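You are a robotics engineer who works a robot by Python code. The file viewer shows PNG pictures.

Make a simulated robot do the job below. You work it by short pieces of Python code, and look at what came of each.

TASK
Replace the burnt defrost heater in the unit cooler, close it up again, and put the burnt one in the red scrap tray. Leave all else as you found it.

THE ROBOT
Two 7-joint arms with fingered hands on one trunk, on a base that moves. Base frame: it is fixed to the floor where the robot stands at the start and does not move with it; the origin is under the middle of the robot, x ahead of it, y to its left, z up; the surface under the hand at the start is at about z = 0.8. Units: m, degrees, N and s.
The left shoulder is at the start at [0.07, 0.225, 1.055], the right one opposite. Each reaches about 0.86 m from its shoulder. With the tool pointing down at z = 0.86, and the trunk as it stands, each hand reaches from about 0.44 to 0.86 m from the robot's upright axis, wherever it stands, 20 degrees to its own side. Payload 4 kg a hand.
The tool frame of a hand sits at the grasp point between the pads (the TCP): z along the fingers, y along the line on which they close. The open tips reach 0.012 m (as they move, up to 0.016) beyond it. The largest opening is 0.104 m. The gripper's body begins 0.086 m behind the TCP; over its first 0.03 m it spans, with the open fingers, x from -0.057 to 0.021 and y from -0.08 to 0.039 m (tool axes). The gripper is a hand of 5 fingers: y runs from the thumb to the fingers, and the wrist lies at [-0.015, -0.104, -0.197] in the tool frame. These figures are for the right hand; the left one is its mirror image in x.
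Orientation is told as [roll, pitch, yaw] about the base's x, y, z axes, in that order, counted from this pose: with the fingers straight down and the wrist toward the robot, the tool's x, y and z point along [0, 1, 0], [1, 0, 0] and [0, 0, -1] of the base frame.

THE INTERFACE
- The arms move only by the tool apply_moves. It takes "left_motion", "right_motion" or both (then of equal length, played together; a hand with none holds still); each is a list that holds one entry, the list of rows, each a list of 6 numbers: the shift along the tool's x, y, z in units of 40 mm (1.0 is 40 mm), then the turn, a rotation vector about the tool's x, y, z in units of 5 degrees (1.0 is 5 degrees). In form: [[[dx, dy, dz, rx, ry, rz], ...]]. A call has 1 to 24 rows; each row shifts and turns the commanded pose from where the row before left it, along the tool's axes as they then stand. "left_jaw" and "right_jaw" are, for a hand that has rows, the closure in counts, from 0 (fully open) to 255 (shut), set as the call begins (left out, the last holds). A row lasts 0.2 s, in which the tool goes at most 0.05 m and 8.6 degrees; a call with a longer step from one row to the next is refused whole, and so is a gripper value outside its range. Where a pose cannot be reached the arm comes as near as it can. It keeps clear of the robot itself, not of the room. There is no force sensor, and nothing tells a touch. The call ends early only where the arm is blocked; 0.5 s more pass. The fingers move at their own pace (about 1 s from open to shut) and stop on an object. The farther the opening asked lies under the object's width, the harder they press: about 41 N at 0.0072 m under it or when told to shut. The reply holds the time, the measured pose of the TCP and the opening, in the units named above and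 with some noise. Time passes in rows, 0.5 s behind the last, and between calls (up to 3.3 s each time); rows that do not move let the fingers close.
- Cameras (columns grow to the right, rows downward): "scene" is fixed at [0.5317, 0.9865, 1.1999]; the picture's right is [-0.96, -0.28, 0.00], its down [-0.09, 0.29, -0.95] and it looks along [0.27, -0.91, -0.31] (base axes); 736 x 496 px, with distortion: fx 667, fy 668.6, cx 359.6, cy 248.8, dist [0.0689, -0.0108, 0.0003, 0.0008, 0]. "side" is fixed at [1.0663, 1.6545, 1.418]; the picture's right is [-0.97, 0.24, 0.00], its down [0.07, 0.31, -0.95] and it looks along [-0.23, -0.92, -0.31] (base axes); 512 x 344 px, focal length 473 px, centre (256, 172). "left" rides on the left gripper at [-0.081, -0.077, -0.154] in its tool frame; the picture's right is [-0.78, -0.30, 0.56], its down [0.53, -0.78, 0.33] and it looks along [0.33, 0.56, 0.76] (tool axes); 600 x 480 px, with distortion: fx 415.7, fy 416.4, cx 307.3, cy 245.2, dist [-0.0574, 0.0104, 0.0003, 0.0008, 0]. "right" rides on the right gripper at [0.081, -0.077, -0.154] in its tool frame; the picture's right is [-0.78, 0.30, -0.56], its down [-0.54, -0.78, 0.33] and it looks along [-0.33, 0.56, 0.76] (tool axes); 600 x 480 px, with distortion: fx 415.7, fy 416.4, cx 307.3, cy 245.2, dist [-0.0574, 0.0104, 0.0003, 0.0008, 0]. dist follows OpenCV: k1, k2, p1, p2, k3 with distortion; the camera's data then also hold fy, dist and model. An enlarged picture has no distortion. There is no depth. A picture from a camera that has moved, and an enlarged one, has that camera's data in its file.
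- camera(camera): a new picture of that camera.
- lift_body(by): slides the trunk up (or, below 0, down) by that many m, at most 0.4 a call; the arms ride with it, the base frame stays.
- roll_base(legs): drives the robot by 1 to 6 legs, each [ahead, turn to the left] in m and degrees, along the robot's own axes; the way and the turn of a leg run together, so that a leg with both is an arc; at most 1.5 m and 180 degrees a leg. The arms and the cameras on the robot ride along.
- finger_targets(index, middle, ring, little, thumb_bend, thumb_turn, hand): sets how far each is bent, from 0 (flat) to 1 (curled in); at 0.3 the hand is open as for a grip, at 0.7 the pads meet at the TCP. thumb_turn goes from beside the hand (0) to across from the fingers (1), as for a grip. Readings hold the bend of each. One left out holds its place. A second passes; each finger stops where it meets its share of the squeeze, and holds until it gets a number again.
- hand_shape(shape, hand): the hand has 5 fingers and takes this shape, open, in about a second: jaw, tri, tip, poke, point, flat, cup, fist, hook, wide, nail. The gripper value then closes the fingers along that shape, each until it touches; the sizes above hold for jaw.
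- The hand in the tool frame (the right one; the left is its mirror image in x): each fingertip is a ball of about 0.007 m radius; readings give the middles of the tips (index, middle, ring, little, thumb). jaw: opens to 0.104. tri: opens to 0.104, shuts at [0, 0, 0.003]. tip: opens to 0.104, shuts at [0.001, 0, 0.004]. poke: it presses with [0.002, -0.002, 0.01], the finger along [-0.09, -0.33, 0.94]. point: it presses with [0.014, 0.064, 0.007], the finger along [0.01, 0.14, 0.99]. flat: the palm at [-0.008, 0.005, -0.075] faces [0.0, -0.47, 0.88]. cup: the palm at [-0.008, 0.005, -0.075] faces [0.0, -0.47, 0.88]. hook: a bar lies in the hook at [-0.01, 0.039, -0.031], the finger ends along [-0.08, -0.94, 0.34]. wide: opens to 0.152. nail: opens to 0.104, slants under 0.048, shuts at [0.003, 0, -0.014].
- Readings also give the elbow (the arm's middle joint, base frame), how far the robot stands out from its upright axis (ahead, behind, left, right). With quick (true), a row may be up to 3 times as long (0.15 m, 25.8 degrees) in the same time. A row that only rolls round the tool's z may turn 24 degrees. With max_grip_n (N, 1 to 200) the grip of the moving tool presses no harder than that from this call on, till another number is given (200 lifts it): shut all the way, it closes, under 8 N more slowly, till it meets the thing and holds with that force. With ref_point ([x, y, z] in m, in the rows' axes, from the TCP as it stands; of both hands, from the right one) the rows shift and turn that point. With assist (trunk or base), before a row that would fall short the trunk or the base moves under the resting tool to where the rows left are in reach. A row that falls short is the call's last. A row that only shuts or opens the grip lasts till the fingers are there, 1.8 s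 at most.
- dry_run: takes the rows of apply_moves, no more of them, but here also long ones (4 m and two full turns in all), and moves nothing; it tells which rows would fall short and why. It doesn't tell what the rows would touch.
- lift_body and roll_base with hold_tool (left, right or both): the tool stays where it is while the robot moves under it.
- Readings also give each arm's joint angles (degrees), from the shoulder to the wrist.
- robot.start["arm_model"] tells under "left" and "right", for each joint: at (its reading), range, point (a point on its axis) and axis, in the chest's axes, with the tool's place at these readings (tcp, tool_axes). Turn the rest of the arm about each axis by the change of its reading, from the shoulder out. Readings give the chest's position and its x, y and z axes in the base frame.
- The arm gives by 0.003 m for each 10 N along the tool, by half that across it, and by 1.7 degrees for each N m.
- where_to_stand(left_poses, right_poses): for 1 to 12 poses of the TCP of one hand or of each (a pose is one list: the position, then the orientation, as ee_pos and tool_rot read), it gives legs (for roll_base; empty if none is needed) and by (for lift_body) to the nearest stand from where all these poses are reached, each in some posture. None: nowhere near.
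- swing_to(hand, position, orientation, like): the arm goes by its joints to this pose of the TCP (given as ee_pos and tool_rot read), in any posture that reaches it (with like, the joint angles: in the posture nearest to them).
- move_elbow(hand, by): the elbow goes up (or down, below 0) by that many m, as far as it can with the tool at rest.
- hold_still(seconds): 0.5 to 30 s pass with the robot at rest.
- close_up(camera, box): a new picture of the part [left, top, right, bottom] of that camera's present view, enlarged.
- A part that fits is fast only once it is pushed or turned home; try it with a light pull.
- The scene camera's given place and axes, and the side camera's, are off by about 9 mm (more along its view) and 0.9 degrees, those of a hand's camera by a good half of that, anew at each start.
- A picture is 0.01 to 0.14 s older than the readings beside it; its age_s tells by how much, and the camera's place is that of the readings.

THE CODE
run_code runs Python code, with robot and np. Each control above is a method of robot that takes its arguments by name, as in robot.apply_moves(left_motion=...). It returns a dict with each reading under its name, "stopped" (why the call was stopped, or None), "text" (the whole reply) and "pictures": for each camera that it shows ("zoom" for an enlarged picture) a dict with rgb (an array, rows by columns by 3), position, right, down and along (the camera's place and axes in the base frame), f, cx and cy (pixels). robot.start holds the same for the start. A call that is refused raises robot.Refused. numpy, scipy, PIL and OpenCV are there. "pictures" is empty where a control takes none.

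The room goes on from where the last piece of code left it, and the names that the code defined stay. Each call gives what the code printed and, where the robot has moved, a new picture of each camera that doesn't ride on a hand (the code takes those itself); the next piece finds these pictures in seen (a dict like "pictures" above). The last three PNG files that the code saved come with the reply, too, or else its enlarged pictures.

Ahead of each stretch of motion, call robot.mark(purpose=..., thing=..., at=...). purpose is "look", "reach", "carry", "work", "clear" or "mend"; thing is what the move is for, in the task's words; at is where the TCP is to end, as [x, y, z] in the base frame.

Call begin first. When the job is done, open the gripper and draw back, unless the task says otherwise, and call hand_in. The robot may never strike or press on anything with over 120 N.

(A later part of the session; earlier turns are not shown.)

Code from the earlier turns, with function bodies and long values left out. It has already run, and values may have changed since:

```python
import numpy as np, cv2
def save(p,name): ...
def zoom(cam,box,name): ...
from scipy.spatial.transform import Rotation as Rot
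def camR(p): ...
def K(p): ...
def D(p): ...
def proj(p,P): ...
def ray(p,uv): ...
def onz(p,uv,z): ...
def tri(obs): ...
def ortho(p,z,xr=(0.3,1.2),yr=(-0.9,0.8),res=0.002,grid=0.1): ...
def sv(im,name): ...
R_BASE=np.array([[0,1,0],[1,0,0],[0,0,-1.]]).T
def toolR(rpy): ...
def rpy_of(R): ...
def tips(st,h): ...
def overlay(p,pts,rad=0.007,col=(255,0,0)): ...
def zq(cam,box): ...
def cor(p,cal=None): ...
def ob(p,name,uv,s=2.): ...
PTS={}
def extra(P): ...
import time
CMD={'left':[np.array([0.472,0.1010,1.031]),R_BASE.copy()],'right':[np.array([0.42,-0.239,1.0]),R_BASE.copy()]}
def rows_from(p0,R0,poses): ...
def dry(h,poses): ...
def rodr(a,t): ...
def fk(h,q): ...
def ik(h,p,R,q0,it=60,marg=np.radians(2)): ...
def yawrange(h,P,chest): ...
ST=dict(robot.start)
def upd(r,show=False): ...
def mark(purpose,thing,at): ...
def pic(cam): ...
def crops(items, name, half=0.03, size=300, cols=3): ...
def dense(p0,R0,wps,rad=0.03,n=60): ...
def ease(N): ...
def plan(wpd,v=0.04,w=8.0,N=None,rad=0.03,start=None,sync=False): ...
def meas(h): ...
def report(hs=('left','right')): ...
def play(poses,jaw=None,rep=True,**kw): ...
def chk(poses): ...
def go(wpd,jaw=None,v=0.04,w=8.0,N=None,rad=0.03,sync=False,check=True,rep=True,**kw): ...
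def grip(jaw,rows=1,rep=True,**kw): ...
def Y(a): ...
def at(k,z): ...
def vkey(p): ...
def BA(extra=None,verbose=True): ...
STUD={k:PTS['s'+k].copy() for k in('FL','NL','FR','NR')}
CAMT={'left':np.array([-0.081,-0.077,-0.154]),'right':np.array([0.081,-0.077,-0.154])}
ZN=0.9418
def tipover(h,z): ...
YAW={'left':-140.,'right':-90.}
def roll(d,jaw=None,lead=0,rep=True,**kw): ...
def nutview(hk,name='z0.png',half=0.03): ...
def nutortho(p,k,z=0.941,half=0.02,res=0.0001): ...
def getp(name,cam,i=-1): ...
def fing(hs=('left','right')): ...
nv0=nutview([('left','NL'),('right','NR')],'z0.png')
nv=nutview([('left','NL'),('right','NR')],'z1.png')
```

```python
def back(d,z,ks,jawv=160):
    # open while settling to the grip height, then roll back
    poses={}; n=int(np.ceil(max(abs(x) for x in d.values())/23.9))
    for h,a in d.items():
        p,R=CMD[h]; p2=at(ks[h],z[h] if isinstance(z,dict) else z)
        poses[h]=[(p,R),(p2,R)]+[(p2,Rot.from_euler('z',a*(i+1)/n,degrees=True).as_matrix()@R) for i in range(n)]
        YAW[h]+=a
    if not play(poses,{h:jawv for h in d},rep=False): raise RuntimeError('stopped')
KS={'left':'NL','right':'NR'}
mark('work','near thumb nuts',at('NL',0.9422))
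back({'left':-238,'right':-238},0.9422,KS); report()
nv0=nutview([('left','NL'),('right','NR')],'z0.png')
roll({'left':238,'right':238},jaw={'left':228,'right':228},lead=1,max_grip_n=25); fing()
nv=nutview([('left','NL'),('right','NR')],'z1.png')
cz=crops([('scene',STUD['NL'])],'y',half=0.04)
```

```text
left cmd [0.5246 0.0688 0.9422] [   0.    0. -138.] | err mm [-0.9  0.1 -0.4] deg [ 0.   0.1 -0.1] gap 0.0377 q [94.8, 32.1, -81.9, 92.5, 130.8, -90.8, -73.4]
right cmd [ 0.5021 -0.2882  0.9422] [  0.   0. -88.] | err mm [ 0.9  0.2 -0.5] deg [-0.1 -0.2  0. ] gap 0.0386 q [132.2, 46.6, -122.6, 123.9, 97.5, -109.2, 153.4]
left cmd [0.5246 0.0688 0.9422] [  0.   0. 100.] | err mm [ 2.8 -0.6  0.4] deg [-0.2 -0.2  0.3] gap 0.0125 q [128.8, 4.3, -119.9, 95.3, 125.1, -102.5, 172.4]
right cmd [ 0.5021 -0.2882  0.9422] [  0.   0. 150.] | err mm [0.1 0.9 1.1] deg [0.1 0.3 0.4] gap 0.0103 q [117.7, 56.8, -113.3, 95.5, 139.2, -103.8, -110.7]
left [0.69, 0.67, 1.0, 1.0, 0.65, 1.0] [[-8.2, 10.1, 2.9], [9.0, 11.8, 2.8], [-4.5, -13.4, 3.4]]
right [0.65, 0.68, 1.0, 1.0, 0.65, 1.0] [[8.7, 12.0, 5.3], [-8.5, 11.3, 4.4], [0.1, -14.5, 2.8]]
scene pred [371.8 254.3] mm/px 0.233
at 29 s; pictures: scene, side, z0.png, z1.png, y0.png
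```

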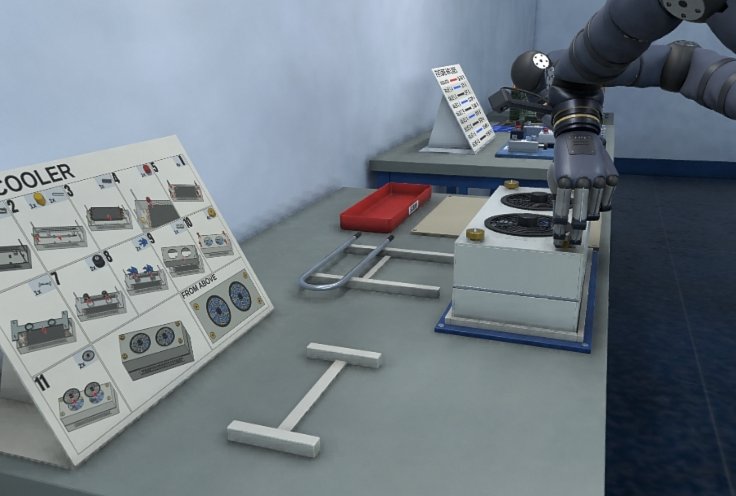

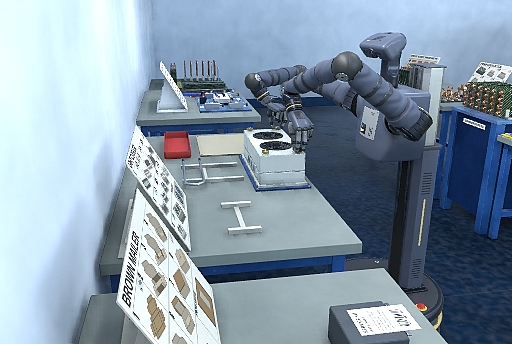

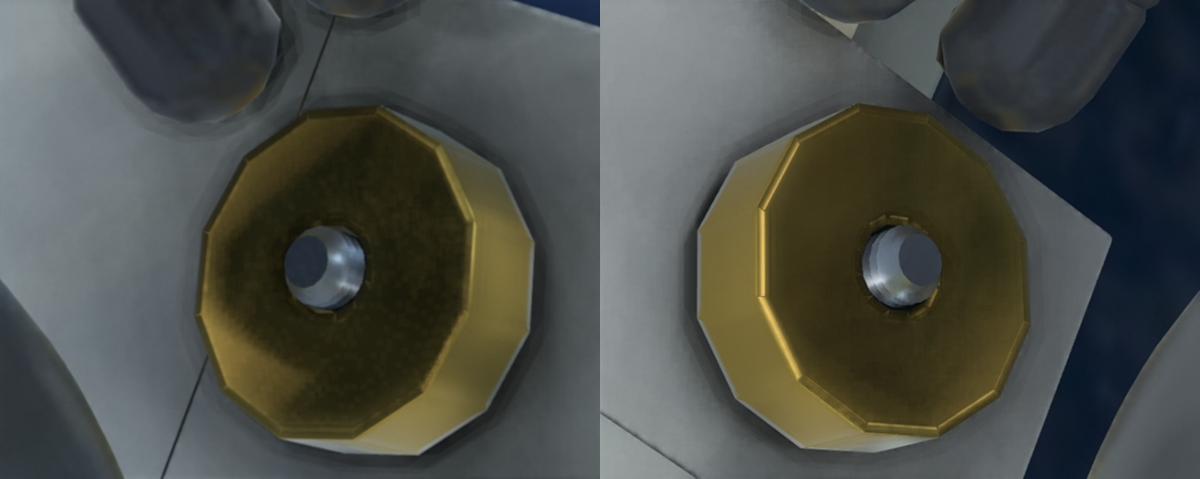

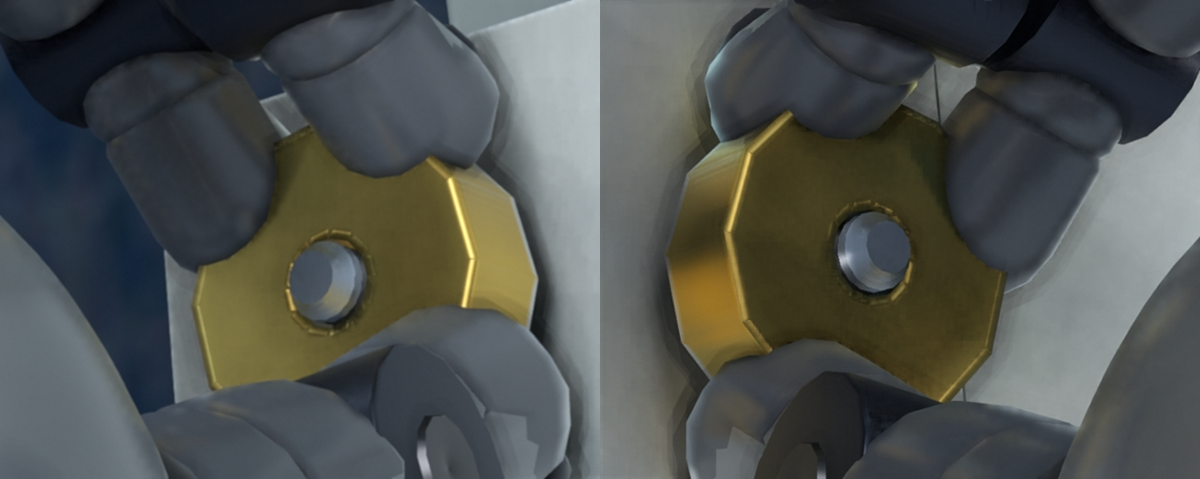

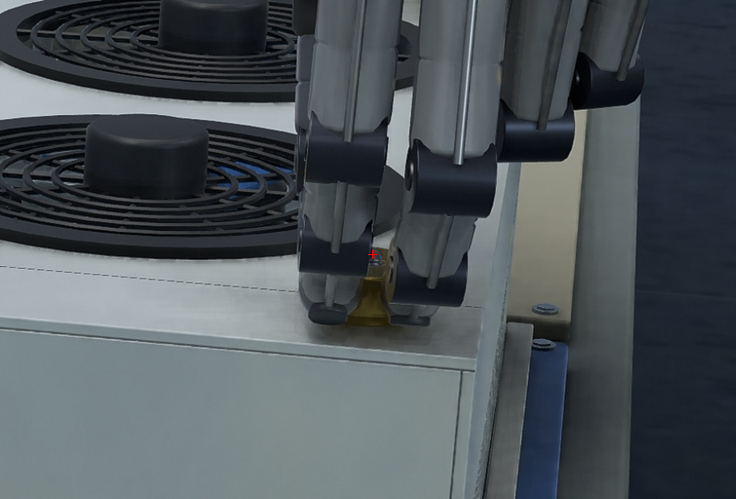

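```python
go({'left':[(at('NL',0.9455),Y(100))],'right':[(at('NR',0.9455),Y(150))]},v=0.004); fing()
nv2=nutview([('left','NL'),('right','NR')],'z1.png')
cz=crops([('scene',STUD['NL'])],'y',half=0.04)
```

```text
left cmd [0.5246 0.0688 0.9455] [  0.   0. 100.] | err mm [ 2.1 -1.3 -2.4] deg [ 0.  -0.1  0.2] gap 0.012 q [128.9, 4.1, -119.9, 95.2, 125.2, -102.8, 172.3]
right cmd [ 0.5021 -0.2882  0.9455] [  0.   0. 150.] | err mm [ 1.1  0.7 -2. ] deg [0.  0.1 0.2] gap 0.0092 q [117.9, 56.9, -113.2, 95.6, 139.2, -104.0, -110.4]
left [0.68, 0.67, 1.0, 1.0, 0.65, 1.0] [[-8.3, 10.6, 2.6], [9.5, 11.7, 4.3], [-3.0, -13.0, 2.2]]
right [0.65, 0.66, 0.97, 0.98, 0.65, 1.0] [[8.7, 12.0, 5.3], [-8.5, 11.3, 4.4], [0.1, -14.5, 2.8]]
scene pred [371.8 254.3] mm/px 0.233
at 30 s; pictures: scene, side, z1.png, y0.png
```

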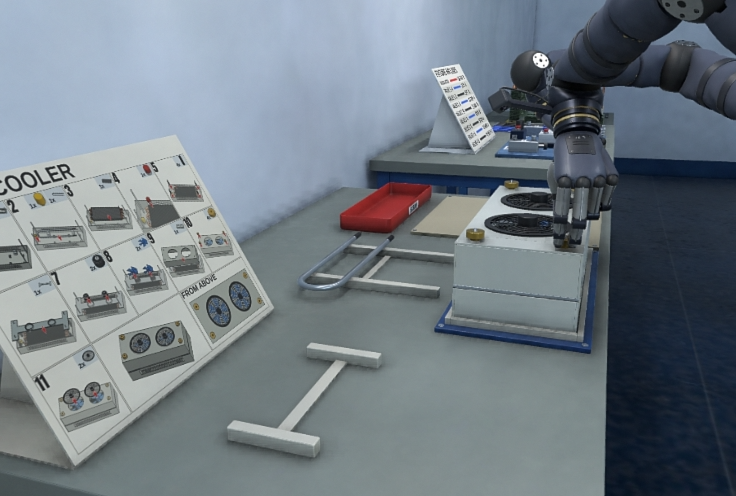

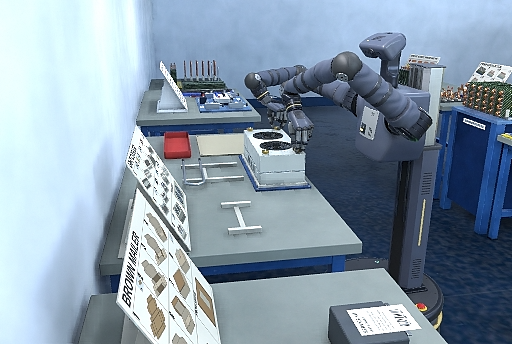

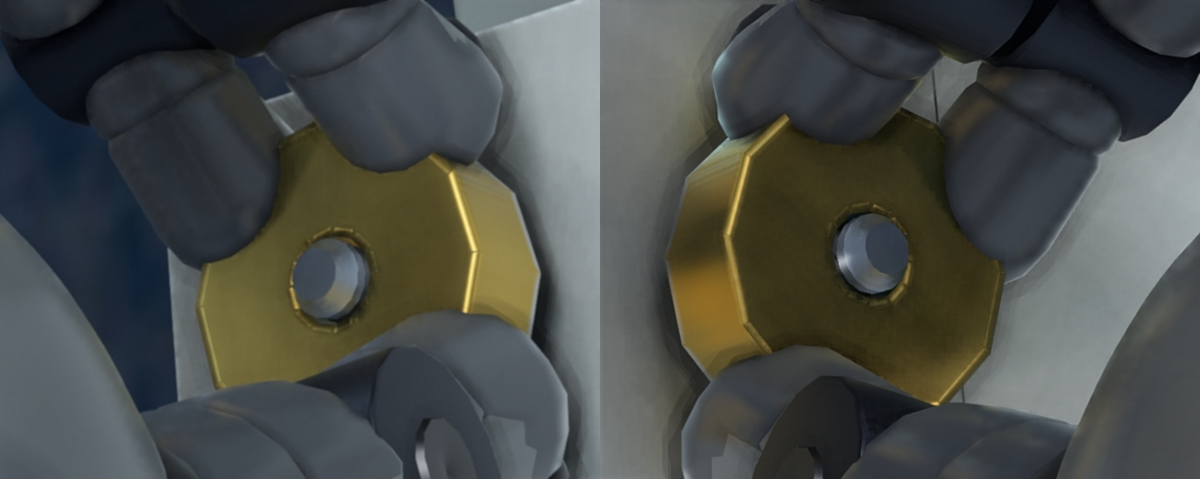

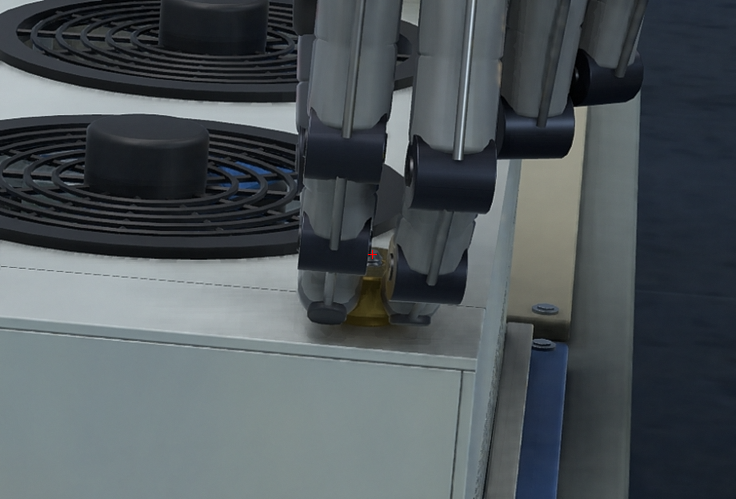

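```python
def stroke(d,ks,z,jv=226,pull=0.003,f=25,doback=True):
    if doback: back({h:-a for h,a in d.items()},z,ks)
    poses={}; n=int(np.ceil(max(abs(x) for x in d.values())/23.9))
    for h,a in d.items():
        p,R=CMD[h]; poses[h]=[(p,R)]+[(p,Rot.from_euler('z',a*(i+1)/n,degrees=True).as_matrix()@R) for i in range(n)]
        if pull: poses[h].append((p+[0,0,pull],poses[h][-1][1]))
        YAW[h]+=a
    if not play(poses,{h:jv for h in d},max_grip_n=f): raise RuntimeError('stopped')
    fing(list(d))
stroke({'left':238,'right':238},KS,0.943)
nv2=nutview([('left','NL'),('right','NR')],'z1.png')
cz=crops([('scene',STUD['NL'])],'y',half=0.04)
```

```text
left cmd [0.5246 0.0688 0.946 ] [  0.   0. 100.] | err mm [ 1.7 -1.8 -3.1] deg [ 0.4 -0.4 -0.2] gap 0.0171 q [128.6, 4.1, -119.4, 95.5, 124.5, -103.1, 172.7]
right cmd [ 0.5021 -0.2882  0.946 ] [  0.   0. 150.] | err mm [ 1.7 -1.  -4. ] deg [ 0.2 -0.1  0.2] gap 0.0162 q [117.6, 57.2, -112.7, 95.7, 138.7, -104.0, -110.4]
left [0.66, 0.65, 1.0, 1.0, 0.62, 1.0] [[-9.0, 14.0, 3.0], [10.0, 14.4, 2.4], [-0.2, -15.7, 1.7]]
right [0.64, 0.64, 1.0, 1.0, 0.63, 1.0] [[8.9, 15.1, 4.1], [-9.0, 15.6, 3.0], [-0.3, -15.5, 2.1]]
scene pred [371.8 254.3] mm/px 0.233
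at 38 s; pictures: scene, side, z1.png, y0.png
```

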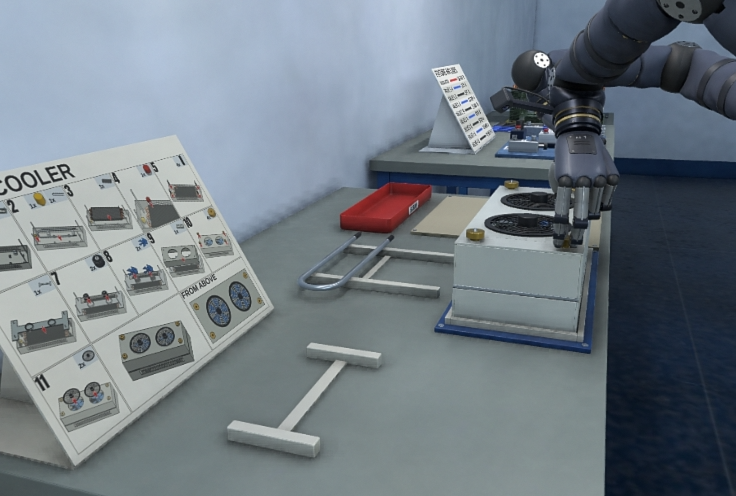

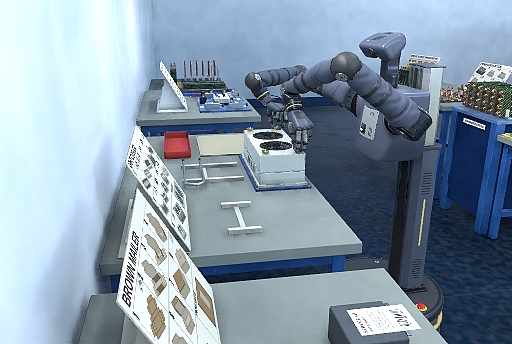

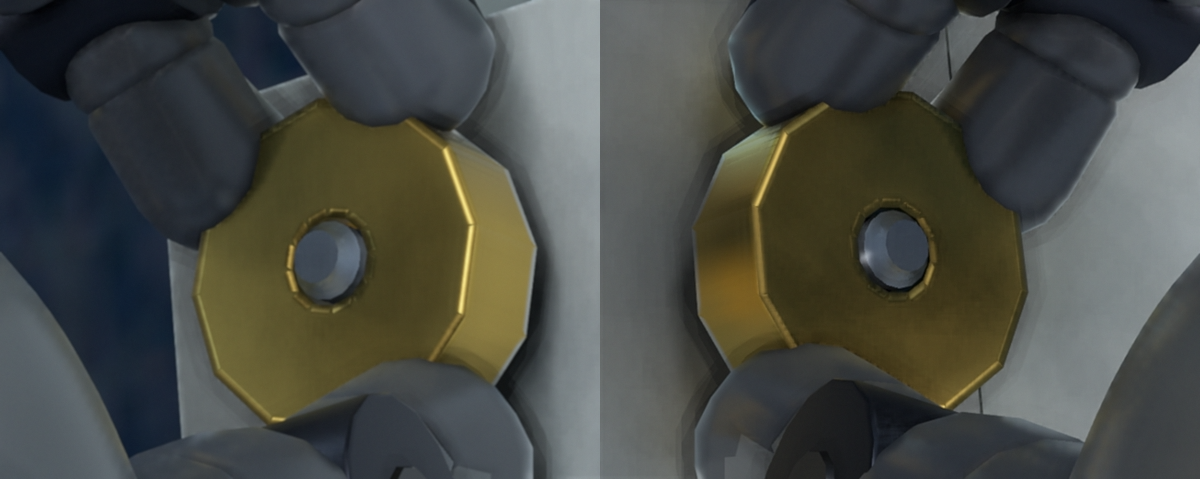

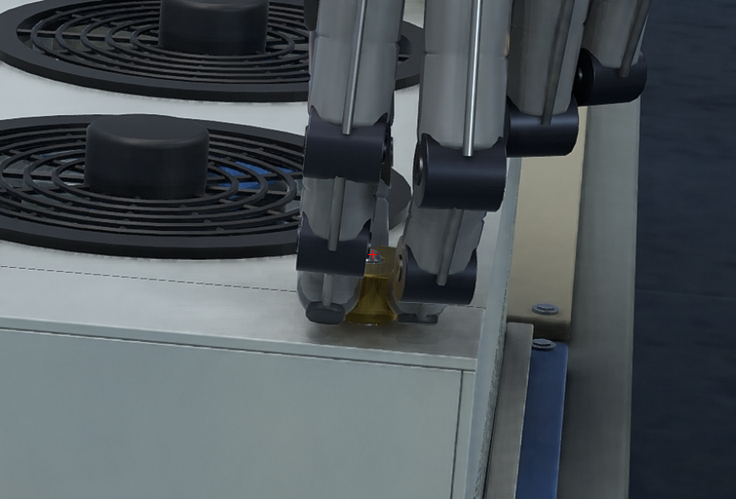

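```python
stroke({'left':238,'right':238},KS,0.9436)
nv2=nutview([('left','NL'),('right','NR')],'z1.png')
cz=crops([('scene',STUD['NL'])],'y',half=0.04)
```

```text
left cmd [0.5246 0.0688 0.9466] [  0.   0. 100.] | err mm [ 1.  -1.6 -2.1] deg [ 0.5 -0.4 -0. ] gap 0.0163 q [128.6, 4.4, -119.3, 95.4, 124.5, -103.4, 172.7]
right cmd [ 0.5021 -0.2882  0.9466] [  0.   0. 150.] | err mm [-0.9 -2.2 -3.8] deg [ 0.2 -0.  -0.1] gap 0.0154 q [117.8, 57.5, -112.8, 95.8, 139.0, -104.2, -110.3]
left [0.66, 0.64, 1.0, 1.0, 0.62, 1.0] [[-8.4, 12.8, 2.9], [7.7, 14.7, 3.6], [-1.3, -17.9, 1.8]]
right [0.65, 0.64, 1.0, 1.0, 0.62, 1.0] [[9.2, 12.7, 3.6], [-9.4, 16.3, 4.1], [0.0, -16.5, 0.9]]
scene pred [371.8 254.3] mm/px 0.233
at 45 s; pictures: scene, side, z1.png, y0.png
```

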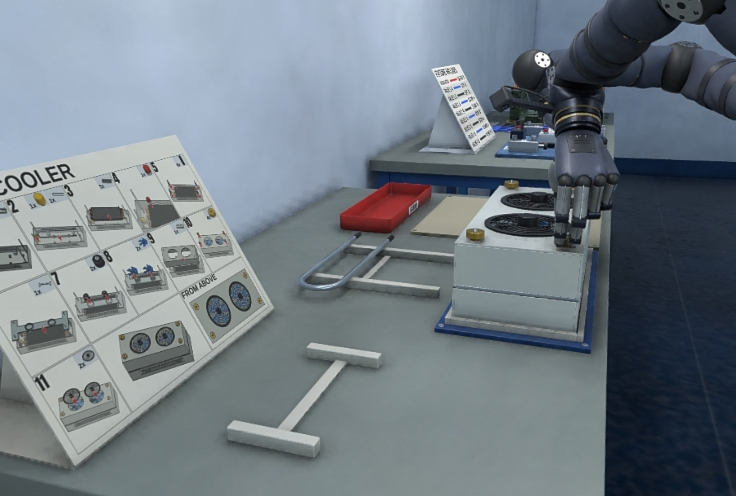

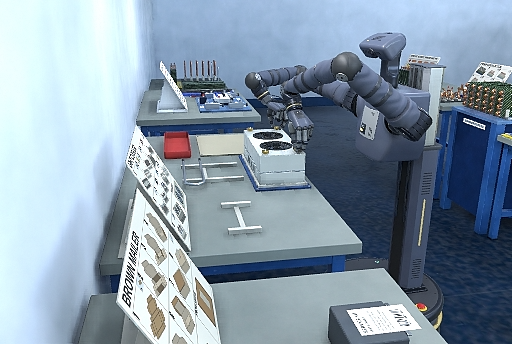

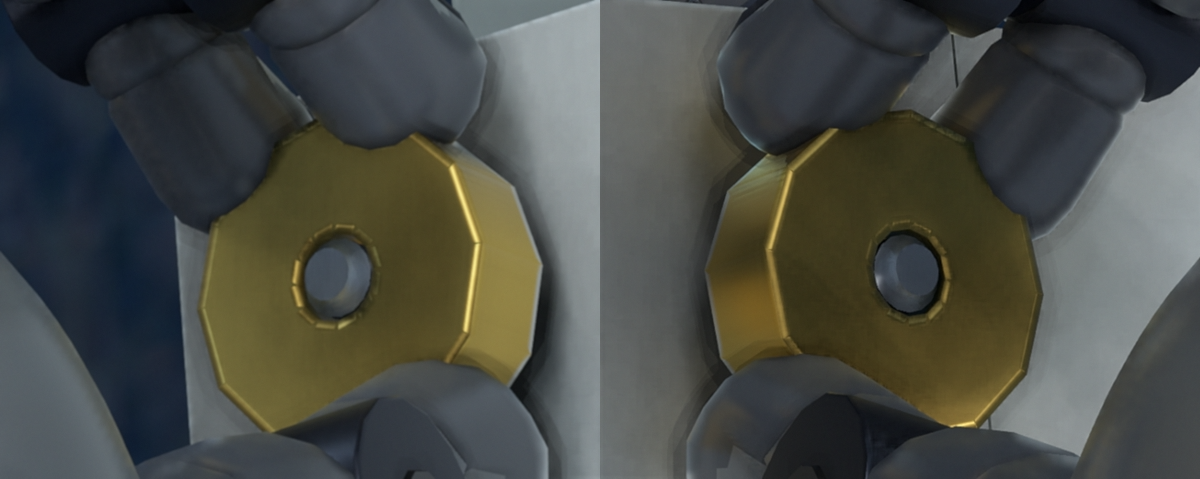

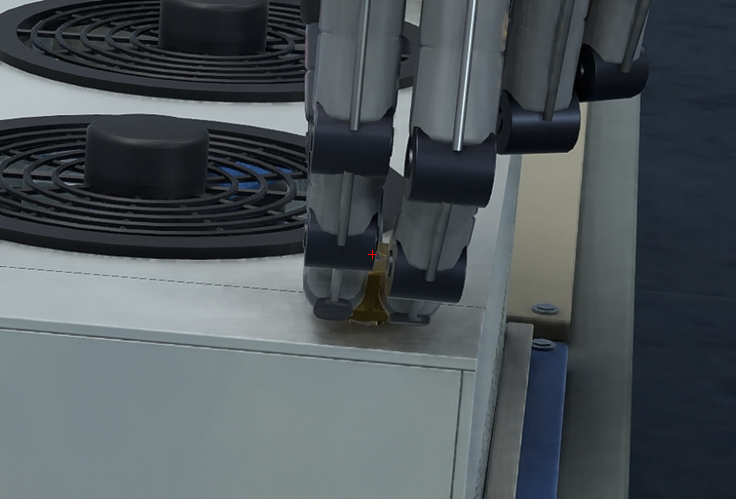

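```python
t0=time.time()
stroke({'left':238,'right':238},KS,0.9443)
nv2=nutview([('left','NL'),('right','NR')],'z1.png')
cz=crops([('scene',STUD['NL'])],'y',half=0.04)
print(time.time()-t0)
```

```text
left cmd [0.5246 0.0688 0.9473] [  0.   0. 100.] | err mm [ 3.4 -2.7 -4.1] deg [-0.  -0.4  0.3] gap 0.0175 q [128.6, 4.4, -119.3, 95.3, 124.6, -103.1, 172.8]
right cmd [ 0.5021 -0.2882  0.9473] [  0.   0. 150.] | err mm [ 0.6 -1.2 -2.9] deg [ 0.1  0.1 -0.1] gap 0.0166 q [117.3, 57.4, -112.0, 95.6, 138.9, -104.4, -109.8]
left [0.67, 0.64, 1.0, 1.0, 0.62, 1.0] [[-8.7, 12.5, 3.5], [7.9, 16.3, 3.5], [-0.2, -15.9, 1.6]]
right [0.65, 0.63, 1.0, 1.0, 0.64, 1.0] [[9.1, 15.4, 3.0], [-7.9, 17.6, 3.1], [1.2, -13.8, 2.7]]
scene pred [371.8 254.3] mm/px 0.233
21.264548540115356
at 53 s; pictures: scene, side, z1.png, y0.png
```

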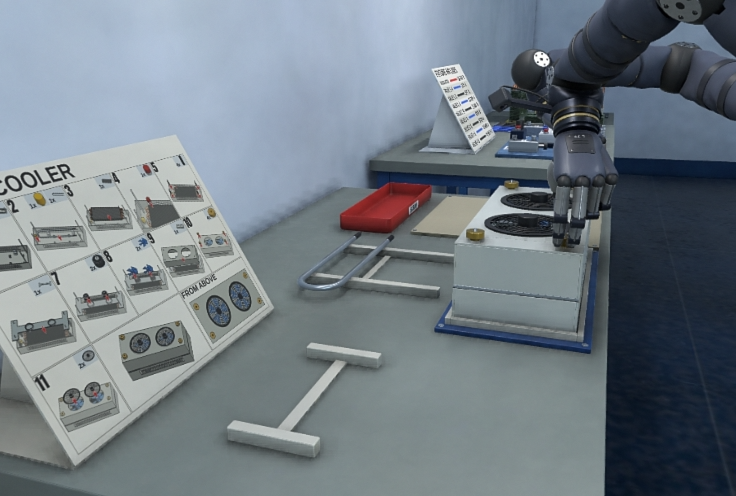

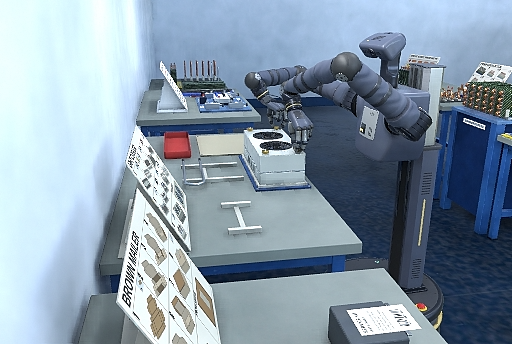

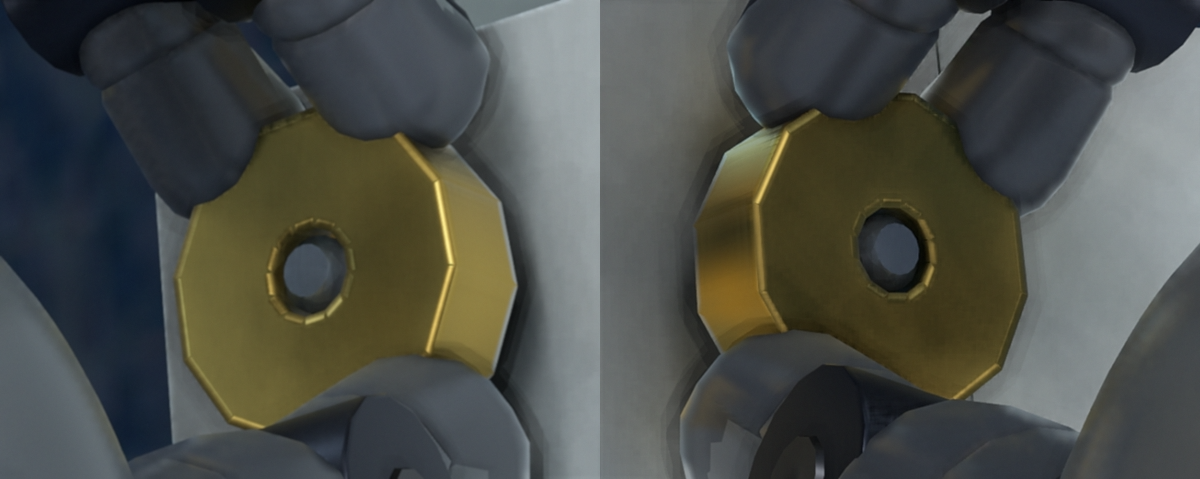

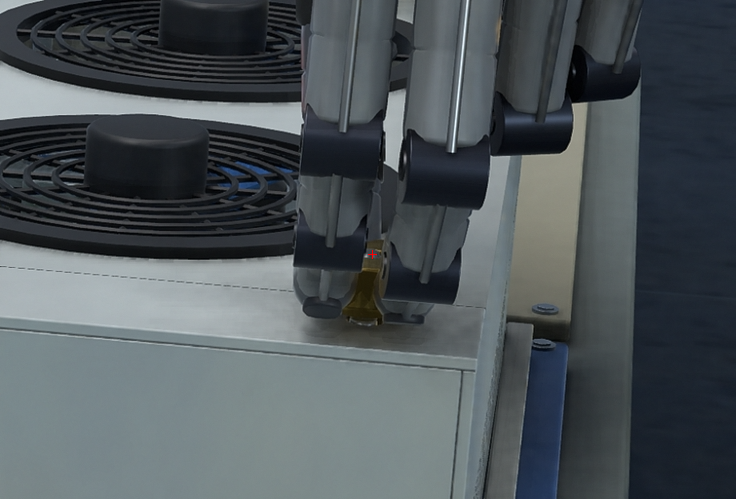

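```python
back({'left':-286,'right':-238},0.945,KS); report()
nv0=nutview([('left','NL'),('right','NR')],'z0.png')
stroke({'left':286,'right':286},KS,0.945,doback=False)
nv2=nutview([('left','NL'),('right','NR')],'z1.png')
cz=crops([('scene',STUD['NL'])],'y',half=0.04)
```

```text
left cmd [0.5246 0.0688 0.945 ] [  0.   0. 174.] | err mm [-0.1  1.3  0.5] deg [-0.3  0.2 -0.1] gap 0.0387 q [100.4, 18.6, -89.4, 82.0, 133.1, -113.0, -113.9]
right cmd [ 0.5021 -0.2882  0.945 ] [  0.   0. -88.] | err mm [ 2.2  1.5 -1. ] deg [-0.1 -0.2 -0.2] gap 0.0396 q [133.2, 46.4, -122.7, 123.7, 98.2, -109.3, 153.3]
left cmd [0.5246 0.0688 0.948 ] [  0.   0. 100.] | err mm [ 3.5 -1.5 -3.6] deg [-0.4 -0.4  0.3] gap 0.0169 q [131.3, 3.2, -122.3, 95.4, 127.1, -100.4, 170.8]
right cmd [ 0.5021 -0.2882  0.948 ] [   0.    0. -162.] | err mm [ 1.8 -0.2 -3.9] deg [ 0.4  0.1 -0.3] gap 0.0176 q [122.0, 46.3, -118.3, 99.2, 129.3, -115.2, -148.6]
left [0.67, 0.64, 1.0, 1.0, 0.62, 1.0] [[-8.1, 12.6, 2.7], [8.7, 15.4, 3.0], [0.3, -16.6, 1.5]]
right [0.64, 0.64, 1.0, 1.0, 0.63, 1.0] [[9.6, 16.6, 3.1], [-10.3, 14.5, 2.7], [-0.3, -16.3, 1.7]]
scene pred [371.8 254.3] mm/px 0.233
at 61 s; pictures: scene, side, z0.png, z1.png, y0.png
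```

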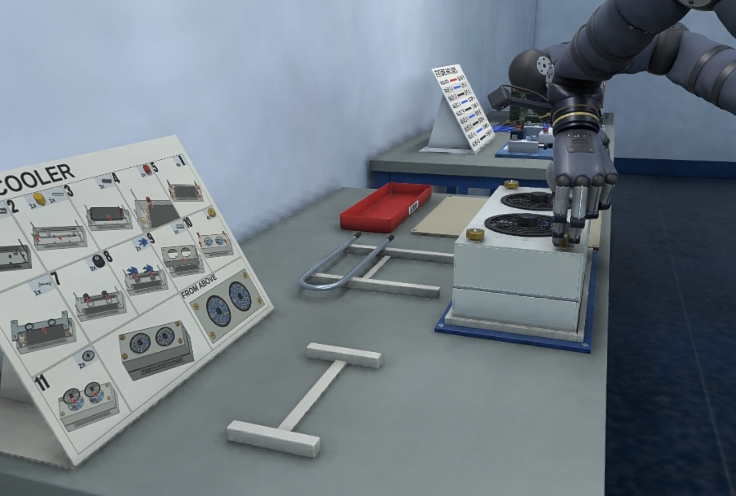

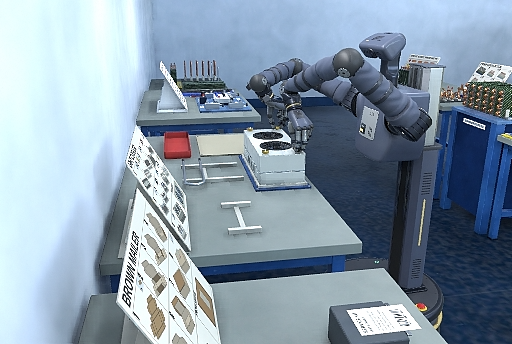

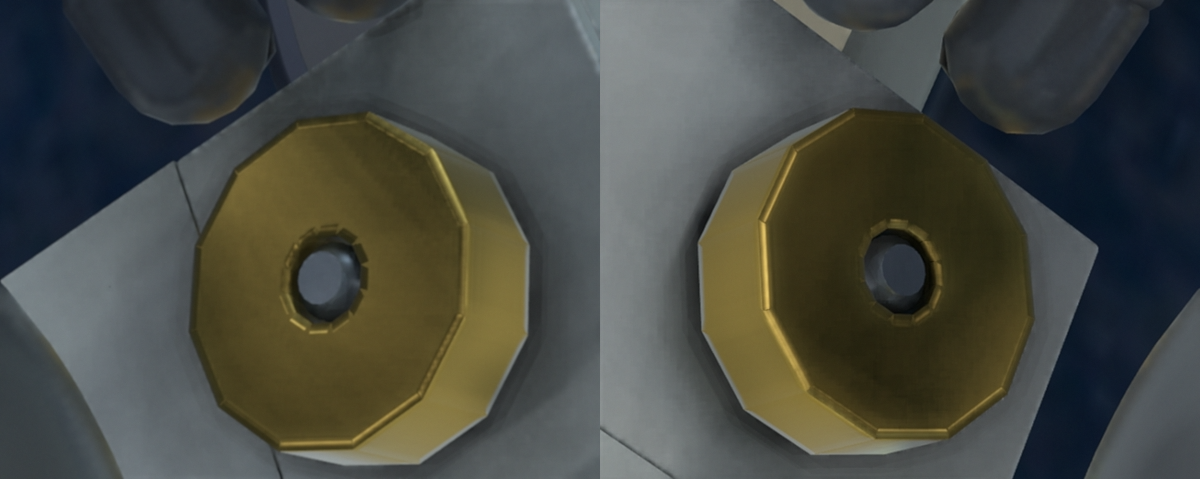

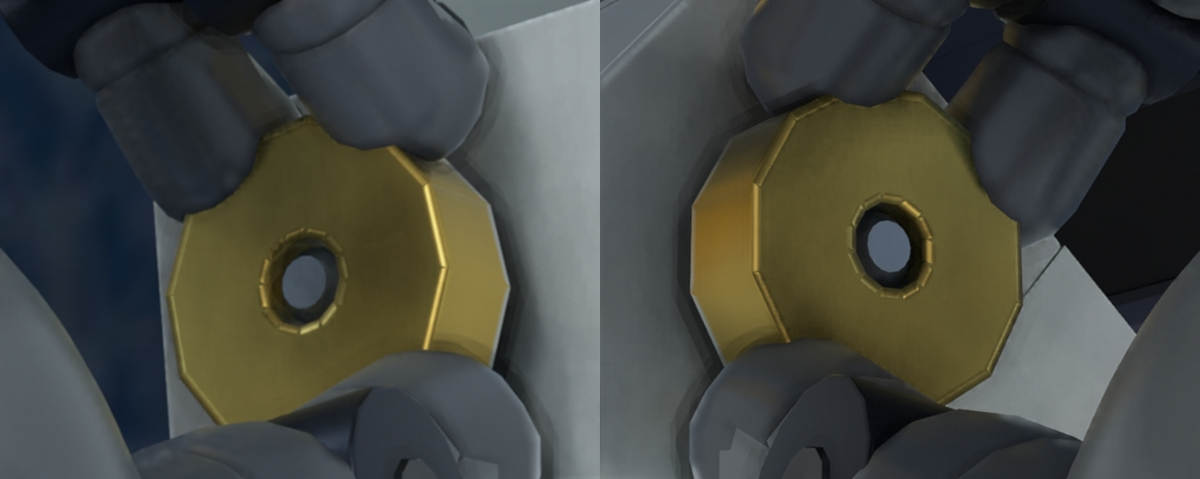

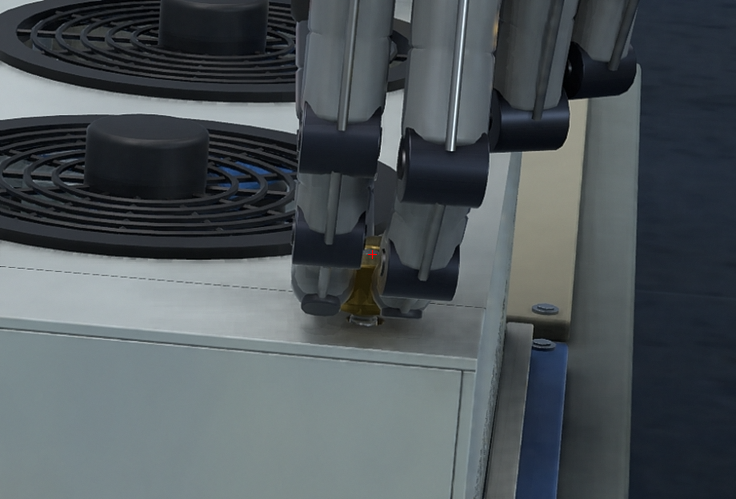

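```python
mark('work','near thumb nuts',at('NL',0.975))
back({'left':-119,'right':-178},0.948,KS,jawv=150)
def Rt(yaw,pitch=0,roll=0): return Rot.from_euler('z',yaw,degrees=True).as_matrix()@toolR([roll,pitch,0])
# finger direction of the poke shape to be upright
def upright(h,yaw):
    d=np.array([-0.09 if h=='right' else 0.09,-0.33,0.94]); d/=np.linalg.norm(d); v=R_BASE@d; t=np.array([0,0,-1.])
    ax=np.cross(v,t); return Rot.from_euler('z',yaw,degrees=True).as_matrix()@Rot.from_rotvec(ax/np.linalg.norm(ax)*np.arccos(v@t)).as_matrix()@R_BASE
RP={'left':upright('left',-20),'right':upright('right',20)}
print(rpy_of(RP['left']),rpy_of(RP['right']))
w={h:[(at(KS[h],0.962),CMD[h][1]),(at(KS[h],0.975)+[-0.022,0,0],RP[h])] for h in KS}
print(chk(plan(w)))
nv=nutview([('left','NL'),('right','NR')],'z1.png')
cz=crops([('scene',STUD['NL'])],'y',half=0.04)
```

```text
[ -5.4691 -19.2628 -19.0712] [  5.4691 -19.2628  19.0712]
True
scene pred [371.8 254.3] mm/px 0.233
at 64 s; pictures: scene, side, z1.png, y0.png
```

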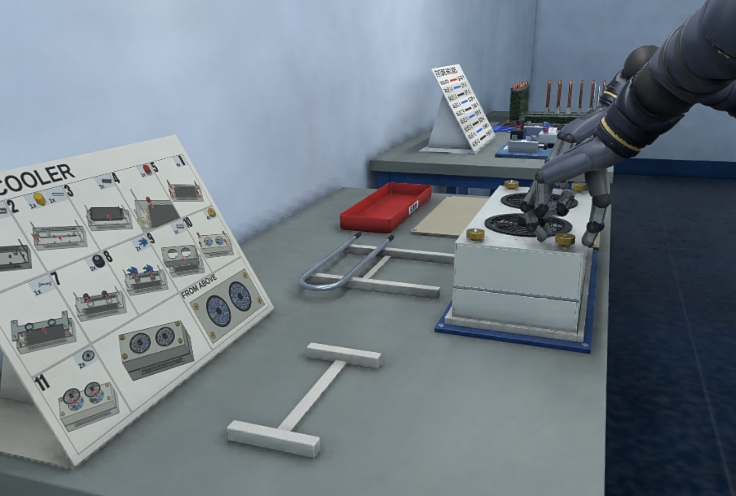

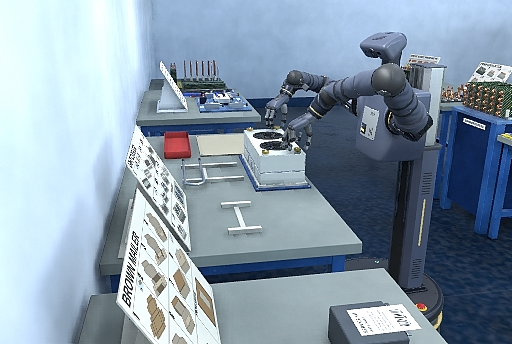

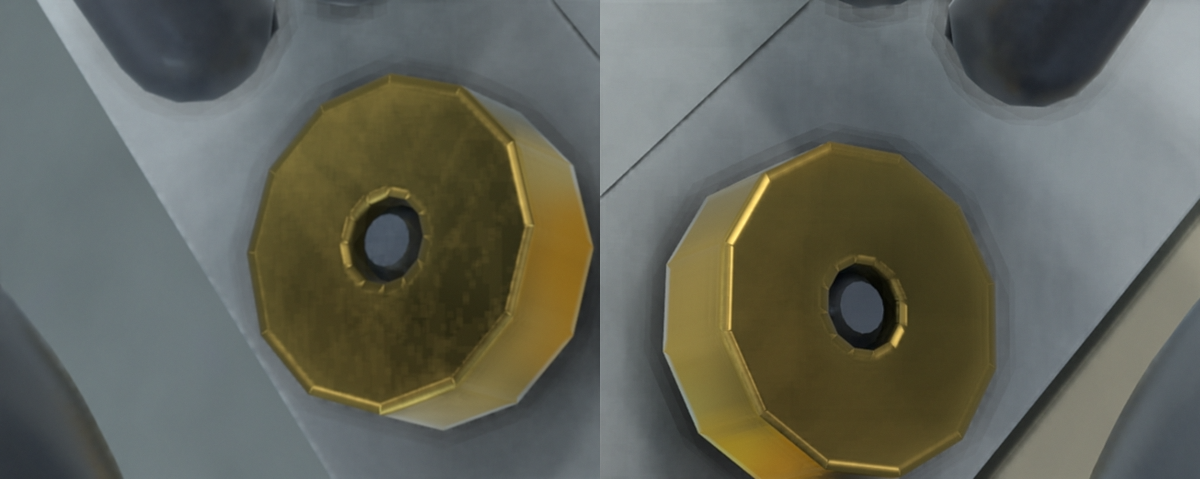

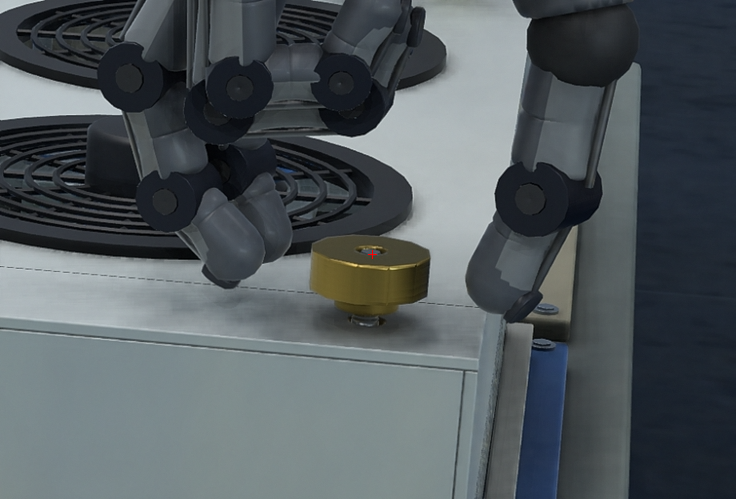

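```python
report()
for h,z in zip(('left','right'),nv):
    uv=(386,241) if h=='left' else (263,306)
    print(h,onz(cor(z),uv,0.9452)[0],STUD[KS[h]],CMD[h][1].T@(z['position']-CMD[h][0])-CAMT[h])
cz=crops([('left',PTS['cNL'],[PTS['pNL']]),('scene',STUD['FL'],[PTS['cFL']]),('scene',PTS['pNL'])],'z',half=0.04)
```

```text
left cmd [0.5246 0.0688 0.948 ] [  0.   0. -19.] | err mm [ 0.2  0.5 -0.3] deg [ 0.1 -0.1 -0.4] gap 0.0424 q [131.9, 36.9, -115.3, 130.5, 78.7, -59.0, 78.9]
right cmd [ 0.5021 -0.2882  0.948 ] [ 0.  0. 20.] | err mm [ 1.2  1.4 -0.7] deg [ 0.2 -0.2 -0.2] gap 0.0436 q [135.0, 86.3, -116.3, 134.1, 86.9, -68.6, 30.5]
left [0.5244 0.0677 0.9452] [0.5246 0.0688 0.944 ] [ 0.001  -0.0016 -0.0003]
right [ 0.5006 -0.2891  0.9452] [ 0.5021 -0.2882  0.9439] [ 0.0008 -0.0001  0.0011]
left pred [301.1 244.3] mm/px 0.166
scene pred [369.8 252.2] mm/px 0.237
scene pred [371.2 252.1] mm/px 0.232
at 64 s; pictures: z0.png, z1.png, z2.png
```

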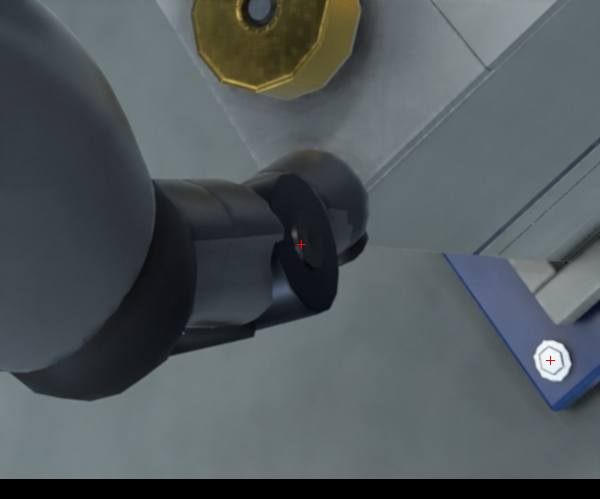

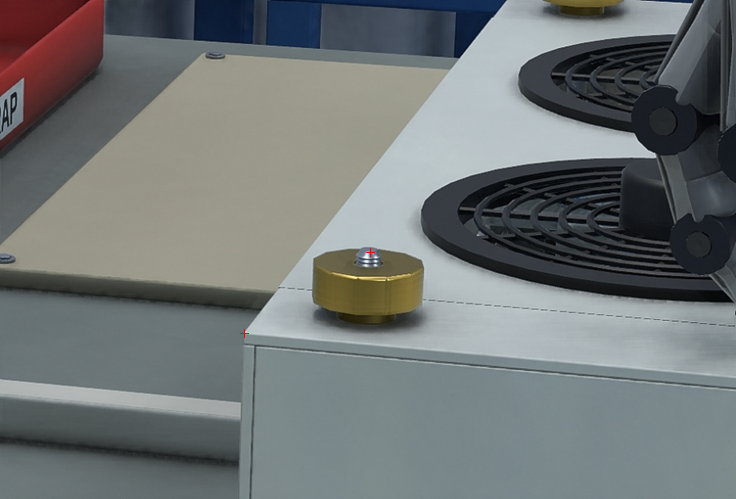

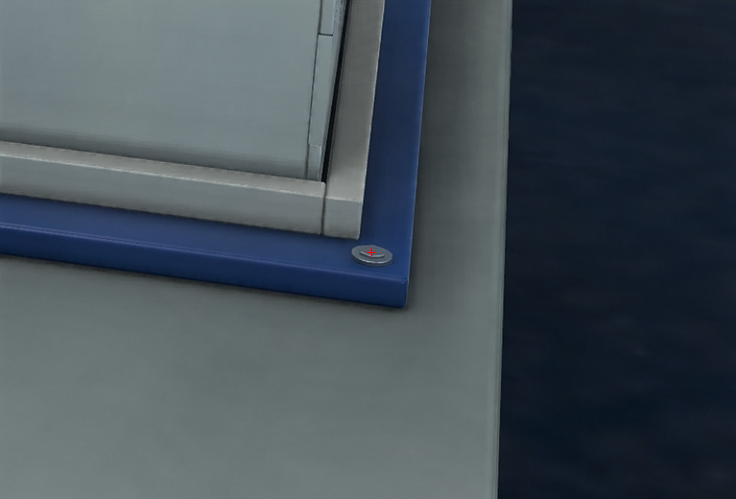

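```python
STUD['NL'][:2]=[0.5251,0.0681]; STUD['NR'][:2]=[0.5019,-0.2886]; STUD['FL'][:2]+=[0.0005,-0.0004]
w={h:[(at(KS[h],0.965),CMD[h][1]),(at(KS[h],0.975)+[-0.024,0,0],RP[h])] for h in KS}
mark('reach','near thumb nuts',at('NL',0.975)+[-0.024,0,0])
go(w,v=0.02)
upd(robot.hand_shape(shape='poke',hand='left')); upd(robot.hand_shape(shape='poke',hand='right'))
print(ST['left_fingertips'],ST['right_fingertips'],ST['left_bend'],ST['right_bend'])
zoom('scene',[500,140,660,260],'z0.png'); save(pic('left'),'l.png'); save(pic('right'),'r.png')
```

```text
left cmd [0.5011 0.0681 0.975 ] [ -5.5 -19.3 -19.1] | err mm [ 7.  -0.4 -1.8] deg [1.7 2.6 0.4] gap 0.0424 q [133.5, 44.8, -113.7, 143.7, 58.1, -59.4, 95.8]
right cmd [ 0.4779 -0.2886  0.975 ] [  5.5 -19.3  19.1] | err mm [0.4 0.6 0.4] deg [-0.3 -0.   0. ] gap 0.0436 q [142.8, 107.5, -115.8, 143.6, 85.3, -62.3, 24.6]
Traceback (most recent call last):
  File "code36", line 5, in <module>
    go(w,v=0.02)
    ~~^^^^^^^^^^
  File "code15", line 76, in go
    if not play(poses,jaw,rep,**kw): raise RuntimeError('stopped')
                                     ^^^^^^^^^^^^^^^^^^^^^^^^^^^^^
RuntimeError: stopped
at 66 s; pictures: scene, side
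```

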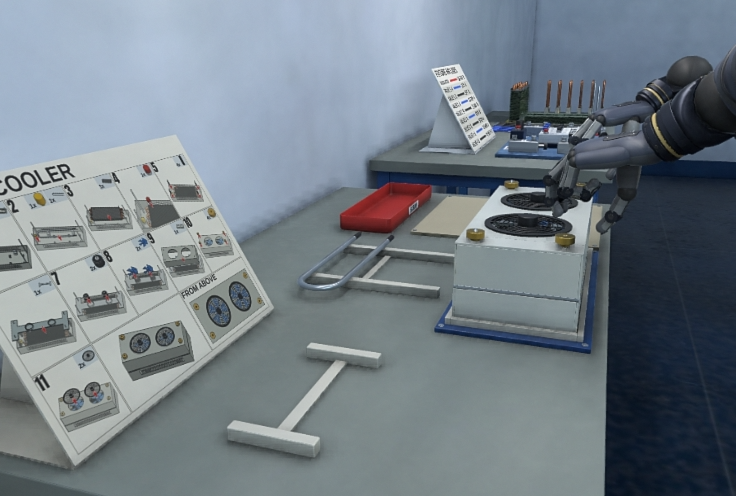

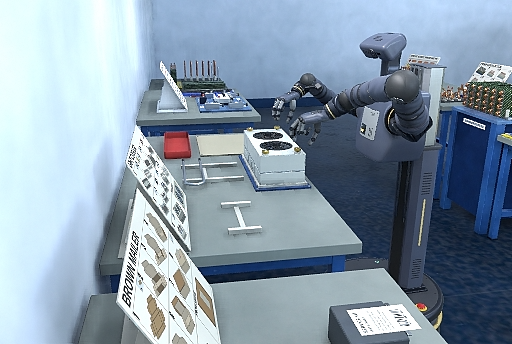

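```python
print(ST['text'])
```

```text
t: 65.7
left_ee_pos: [0.5081, 0.0677, 0.9732]
left_tool_rot: [-4.7, -16.3, -18.9]
left_finger_gap: 0.0424
left_shape: tri
left_bend: [0.54, 0.54, 0.95, 0.96, 0.54, 1.0]
left_fingertips: [[-0.0072, 0.0282, 0.0042], [0.008, 0.0274, 0.0038], [0.0247, -0.0067, -0.0543], [0.0353, -0.0085, -0.0609], [-0.0002, -0.0295, 0.0031]]
left_joint angles: [133.5, 44.8, -113.7, 143.7, 58.1, -59.4, 95.8]
left_elbow: [0.3443, 0.4449, 1.215]
left hand out of reach, approached as far as the arm can: row 6 (row 6: joint 4 at its end (1 is at the shoulder); short by 0.003 m and 2.0 degrees)
right_ee_pos: [0.4783, -0.288, 0.9754]
right_tool_rot: [5.2, -19.2, 19.2]
right_finger_gap: 0.0436
right_shape: tri
right_bend: [0.54, 0.54, 0.95, 0.96, 0.52, 1.0]
right_fingertips: [[0.0095, 0.0285, 0.0033], [-0.009, 0.0293, 0.0039], [-0.0251, -0.0063, -0.0546], [-0.0361, -0.0081, -0.0622], [0.0003, -0.0307, 0.0032]]
right_joint angles: [142.8, 107.5, -115.8, 143.6, 85.3, -62.3, 24.6]
right_elbow: [0.1208, -0.5431, 0.9819]
left joints allow a turn about the tool's z of: [40.0, -150.0]
right joints allow a turn about the tool's z of: [0.0, -210.0]
trunk travel left (down, up): [-0.55, 0.39]
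robot x, y, heading: [0.093, 0.0017, 0.0]
stands out: [0.474, 0.27, 0.518, 0.618]
chest position: [0.0904, 0.0001, 1.0521]
chest axes: [[1.0, 0.0016, 0.0], [-0.0016, 1.0, 0.0004], [0.0, -0.0004, 1.0]]
at 66 s; pictures: none, as the robot has not moved
```

```python
import re,ast
def drytips(h,row):
    t=robot.dry_run(**{h+'_motion':[[[float(x) for x in row]]]})['text']
    l=[x for x in t.split('\n') if 'fingertips' in x and x.startswith(h)][0]; return np.array(ast.literal_eval(l[l.index('[['):]))
def readcmd(h):
    # a third of a turn about the diagonal and half turns average the finger offsets out
    T0=drytips(h,[0]*6); e=35.999
    p=np.mean([T0.mean(0)]+[drytips(h,[0,0,0]+list(e*np.eye(3)[i])).mean(0) for i in range(3)],axis=0)
    M=np.array([(drytips(h,list(50*np.eye(3)[i])+[0,0,0])-T0).mean(0)/2 for i in range(3)]).T
    U,_,Vt=np.linalg.svd(M); return [p,U@Vt]
for h in CMD:
    p,R=readcmd(h); print(h,p,rpy_of(R),'mine',CMD[h][0],rpy_of(CMD[h][1]))
```

```text
Traceback (most recent call last):
  File "code38", line 13, in <module>
    p,R=readcmd(h); print(h,p,rpy_of(R),'mine',CMD[h][0],rpy_of(CMD[h][1]))
        ~~~~~~~^^^
  File "code38", line 10, in readcmd
    M=np.array([(drytips(h,list(50*np.eye(3)[i])+[0,0,0])-T0).mean(0)/2 for i in range(3)]).T
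                 ~~~~~~~^^^^^^^^^^^^^^^^^^^^^^^^^^^^^^^^^
  File "code38", line 4, in drytips
    t=robot.dry_run(**{h+'_motion':[[[float(x) for x in row]]]})['text']
      ~~~~~~~~~~~~~^^^^^^^^^^^^^^^^^^^^^^^^^^^^^^^^^^^^^^^^^^^^^
Refused: 50.0 is not a number from -37.5 to 37.5
at 66 s; pictures: scene, side
```

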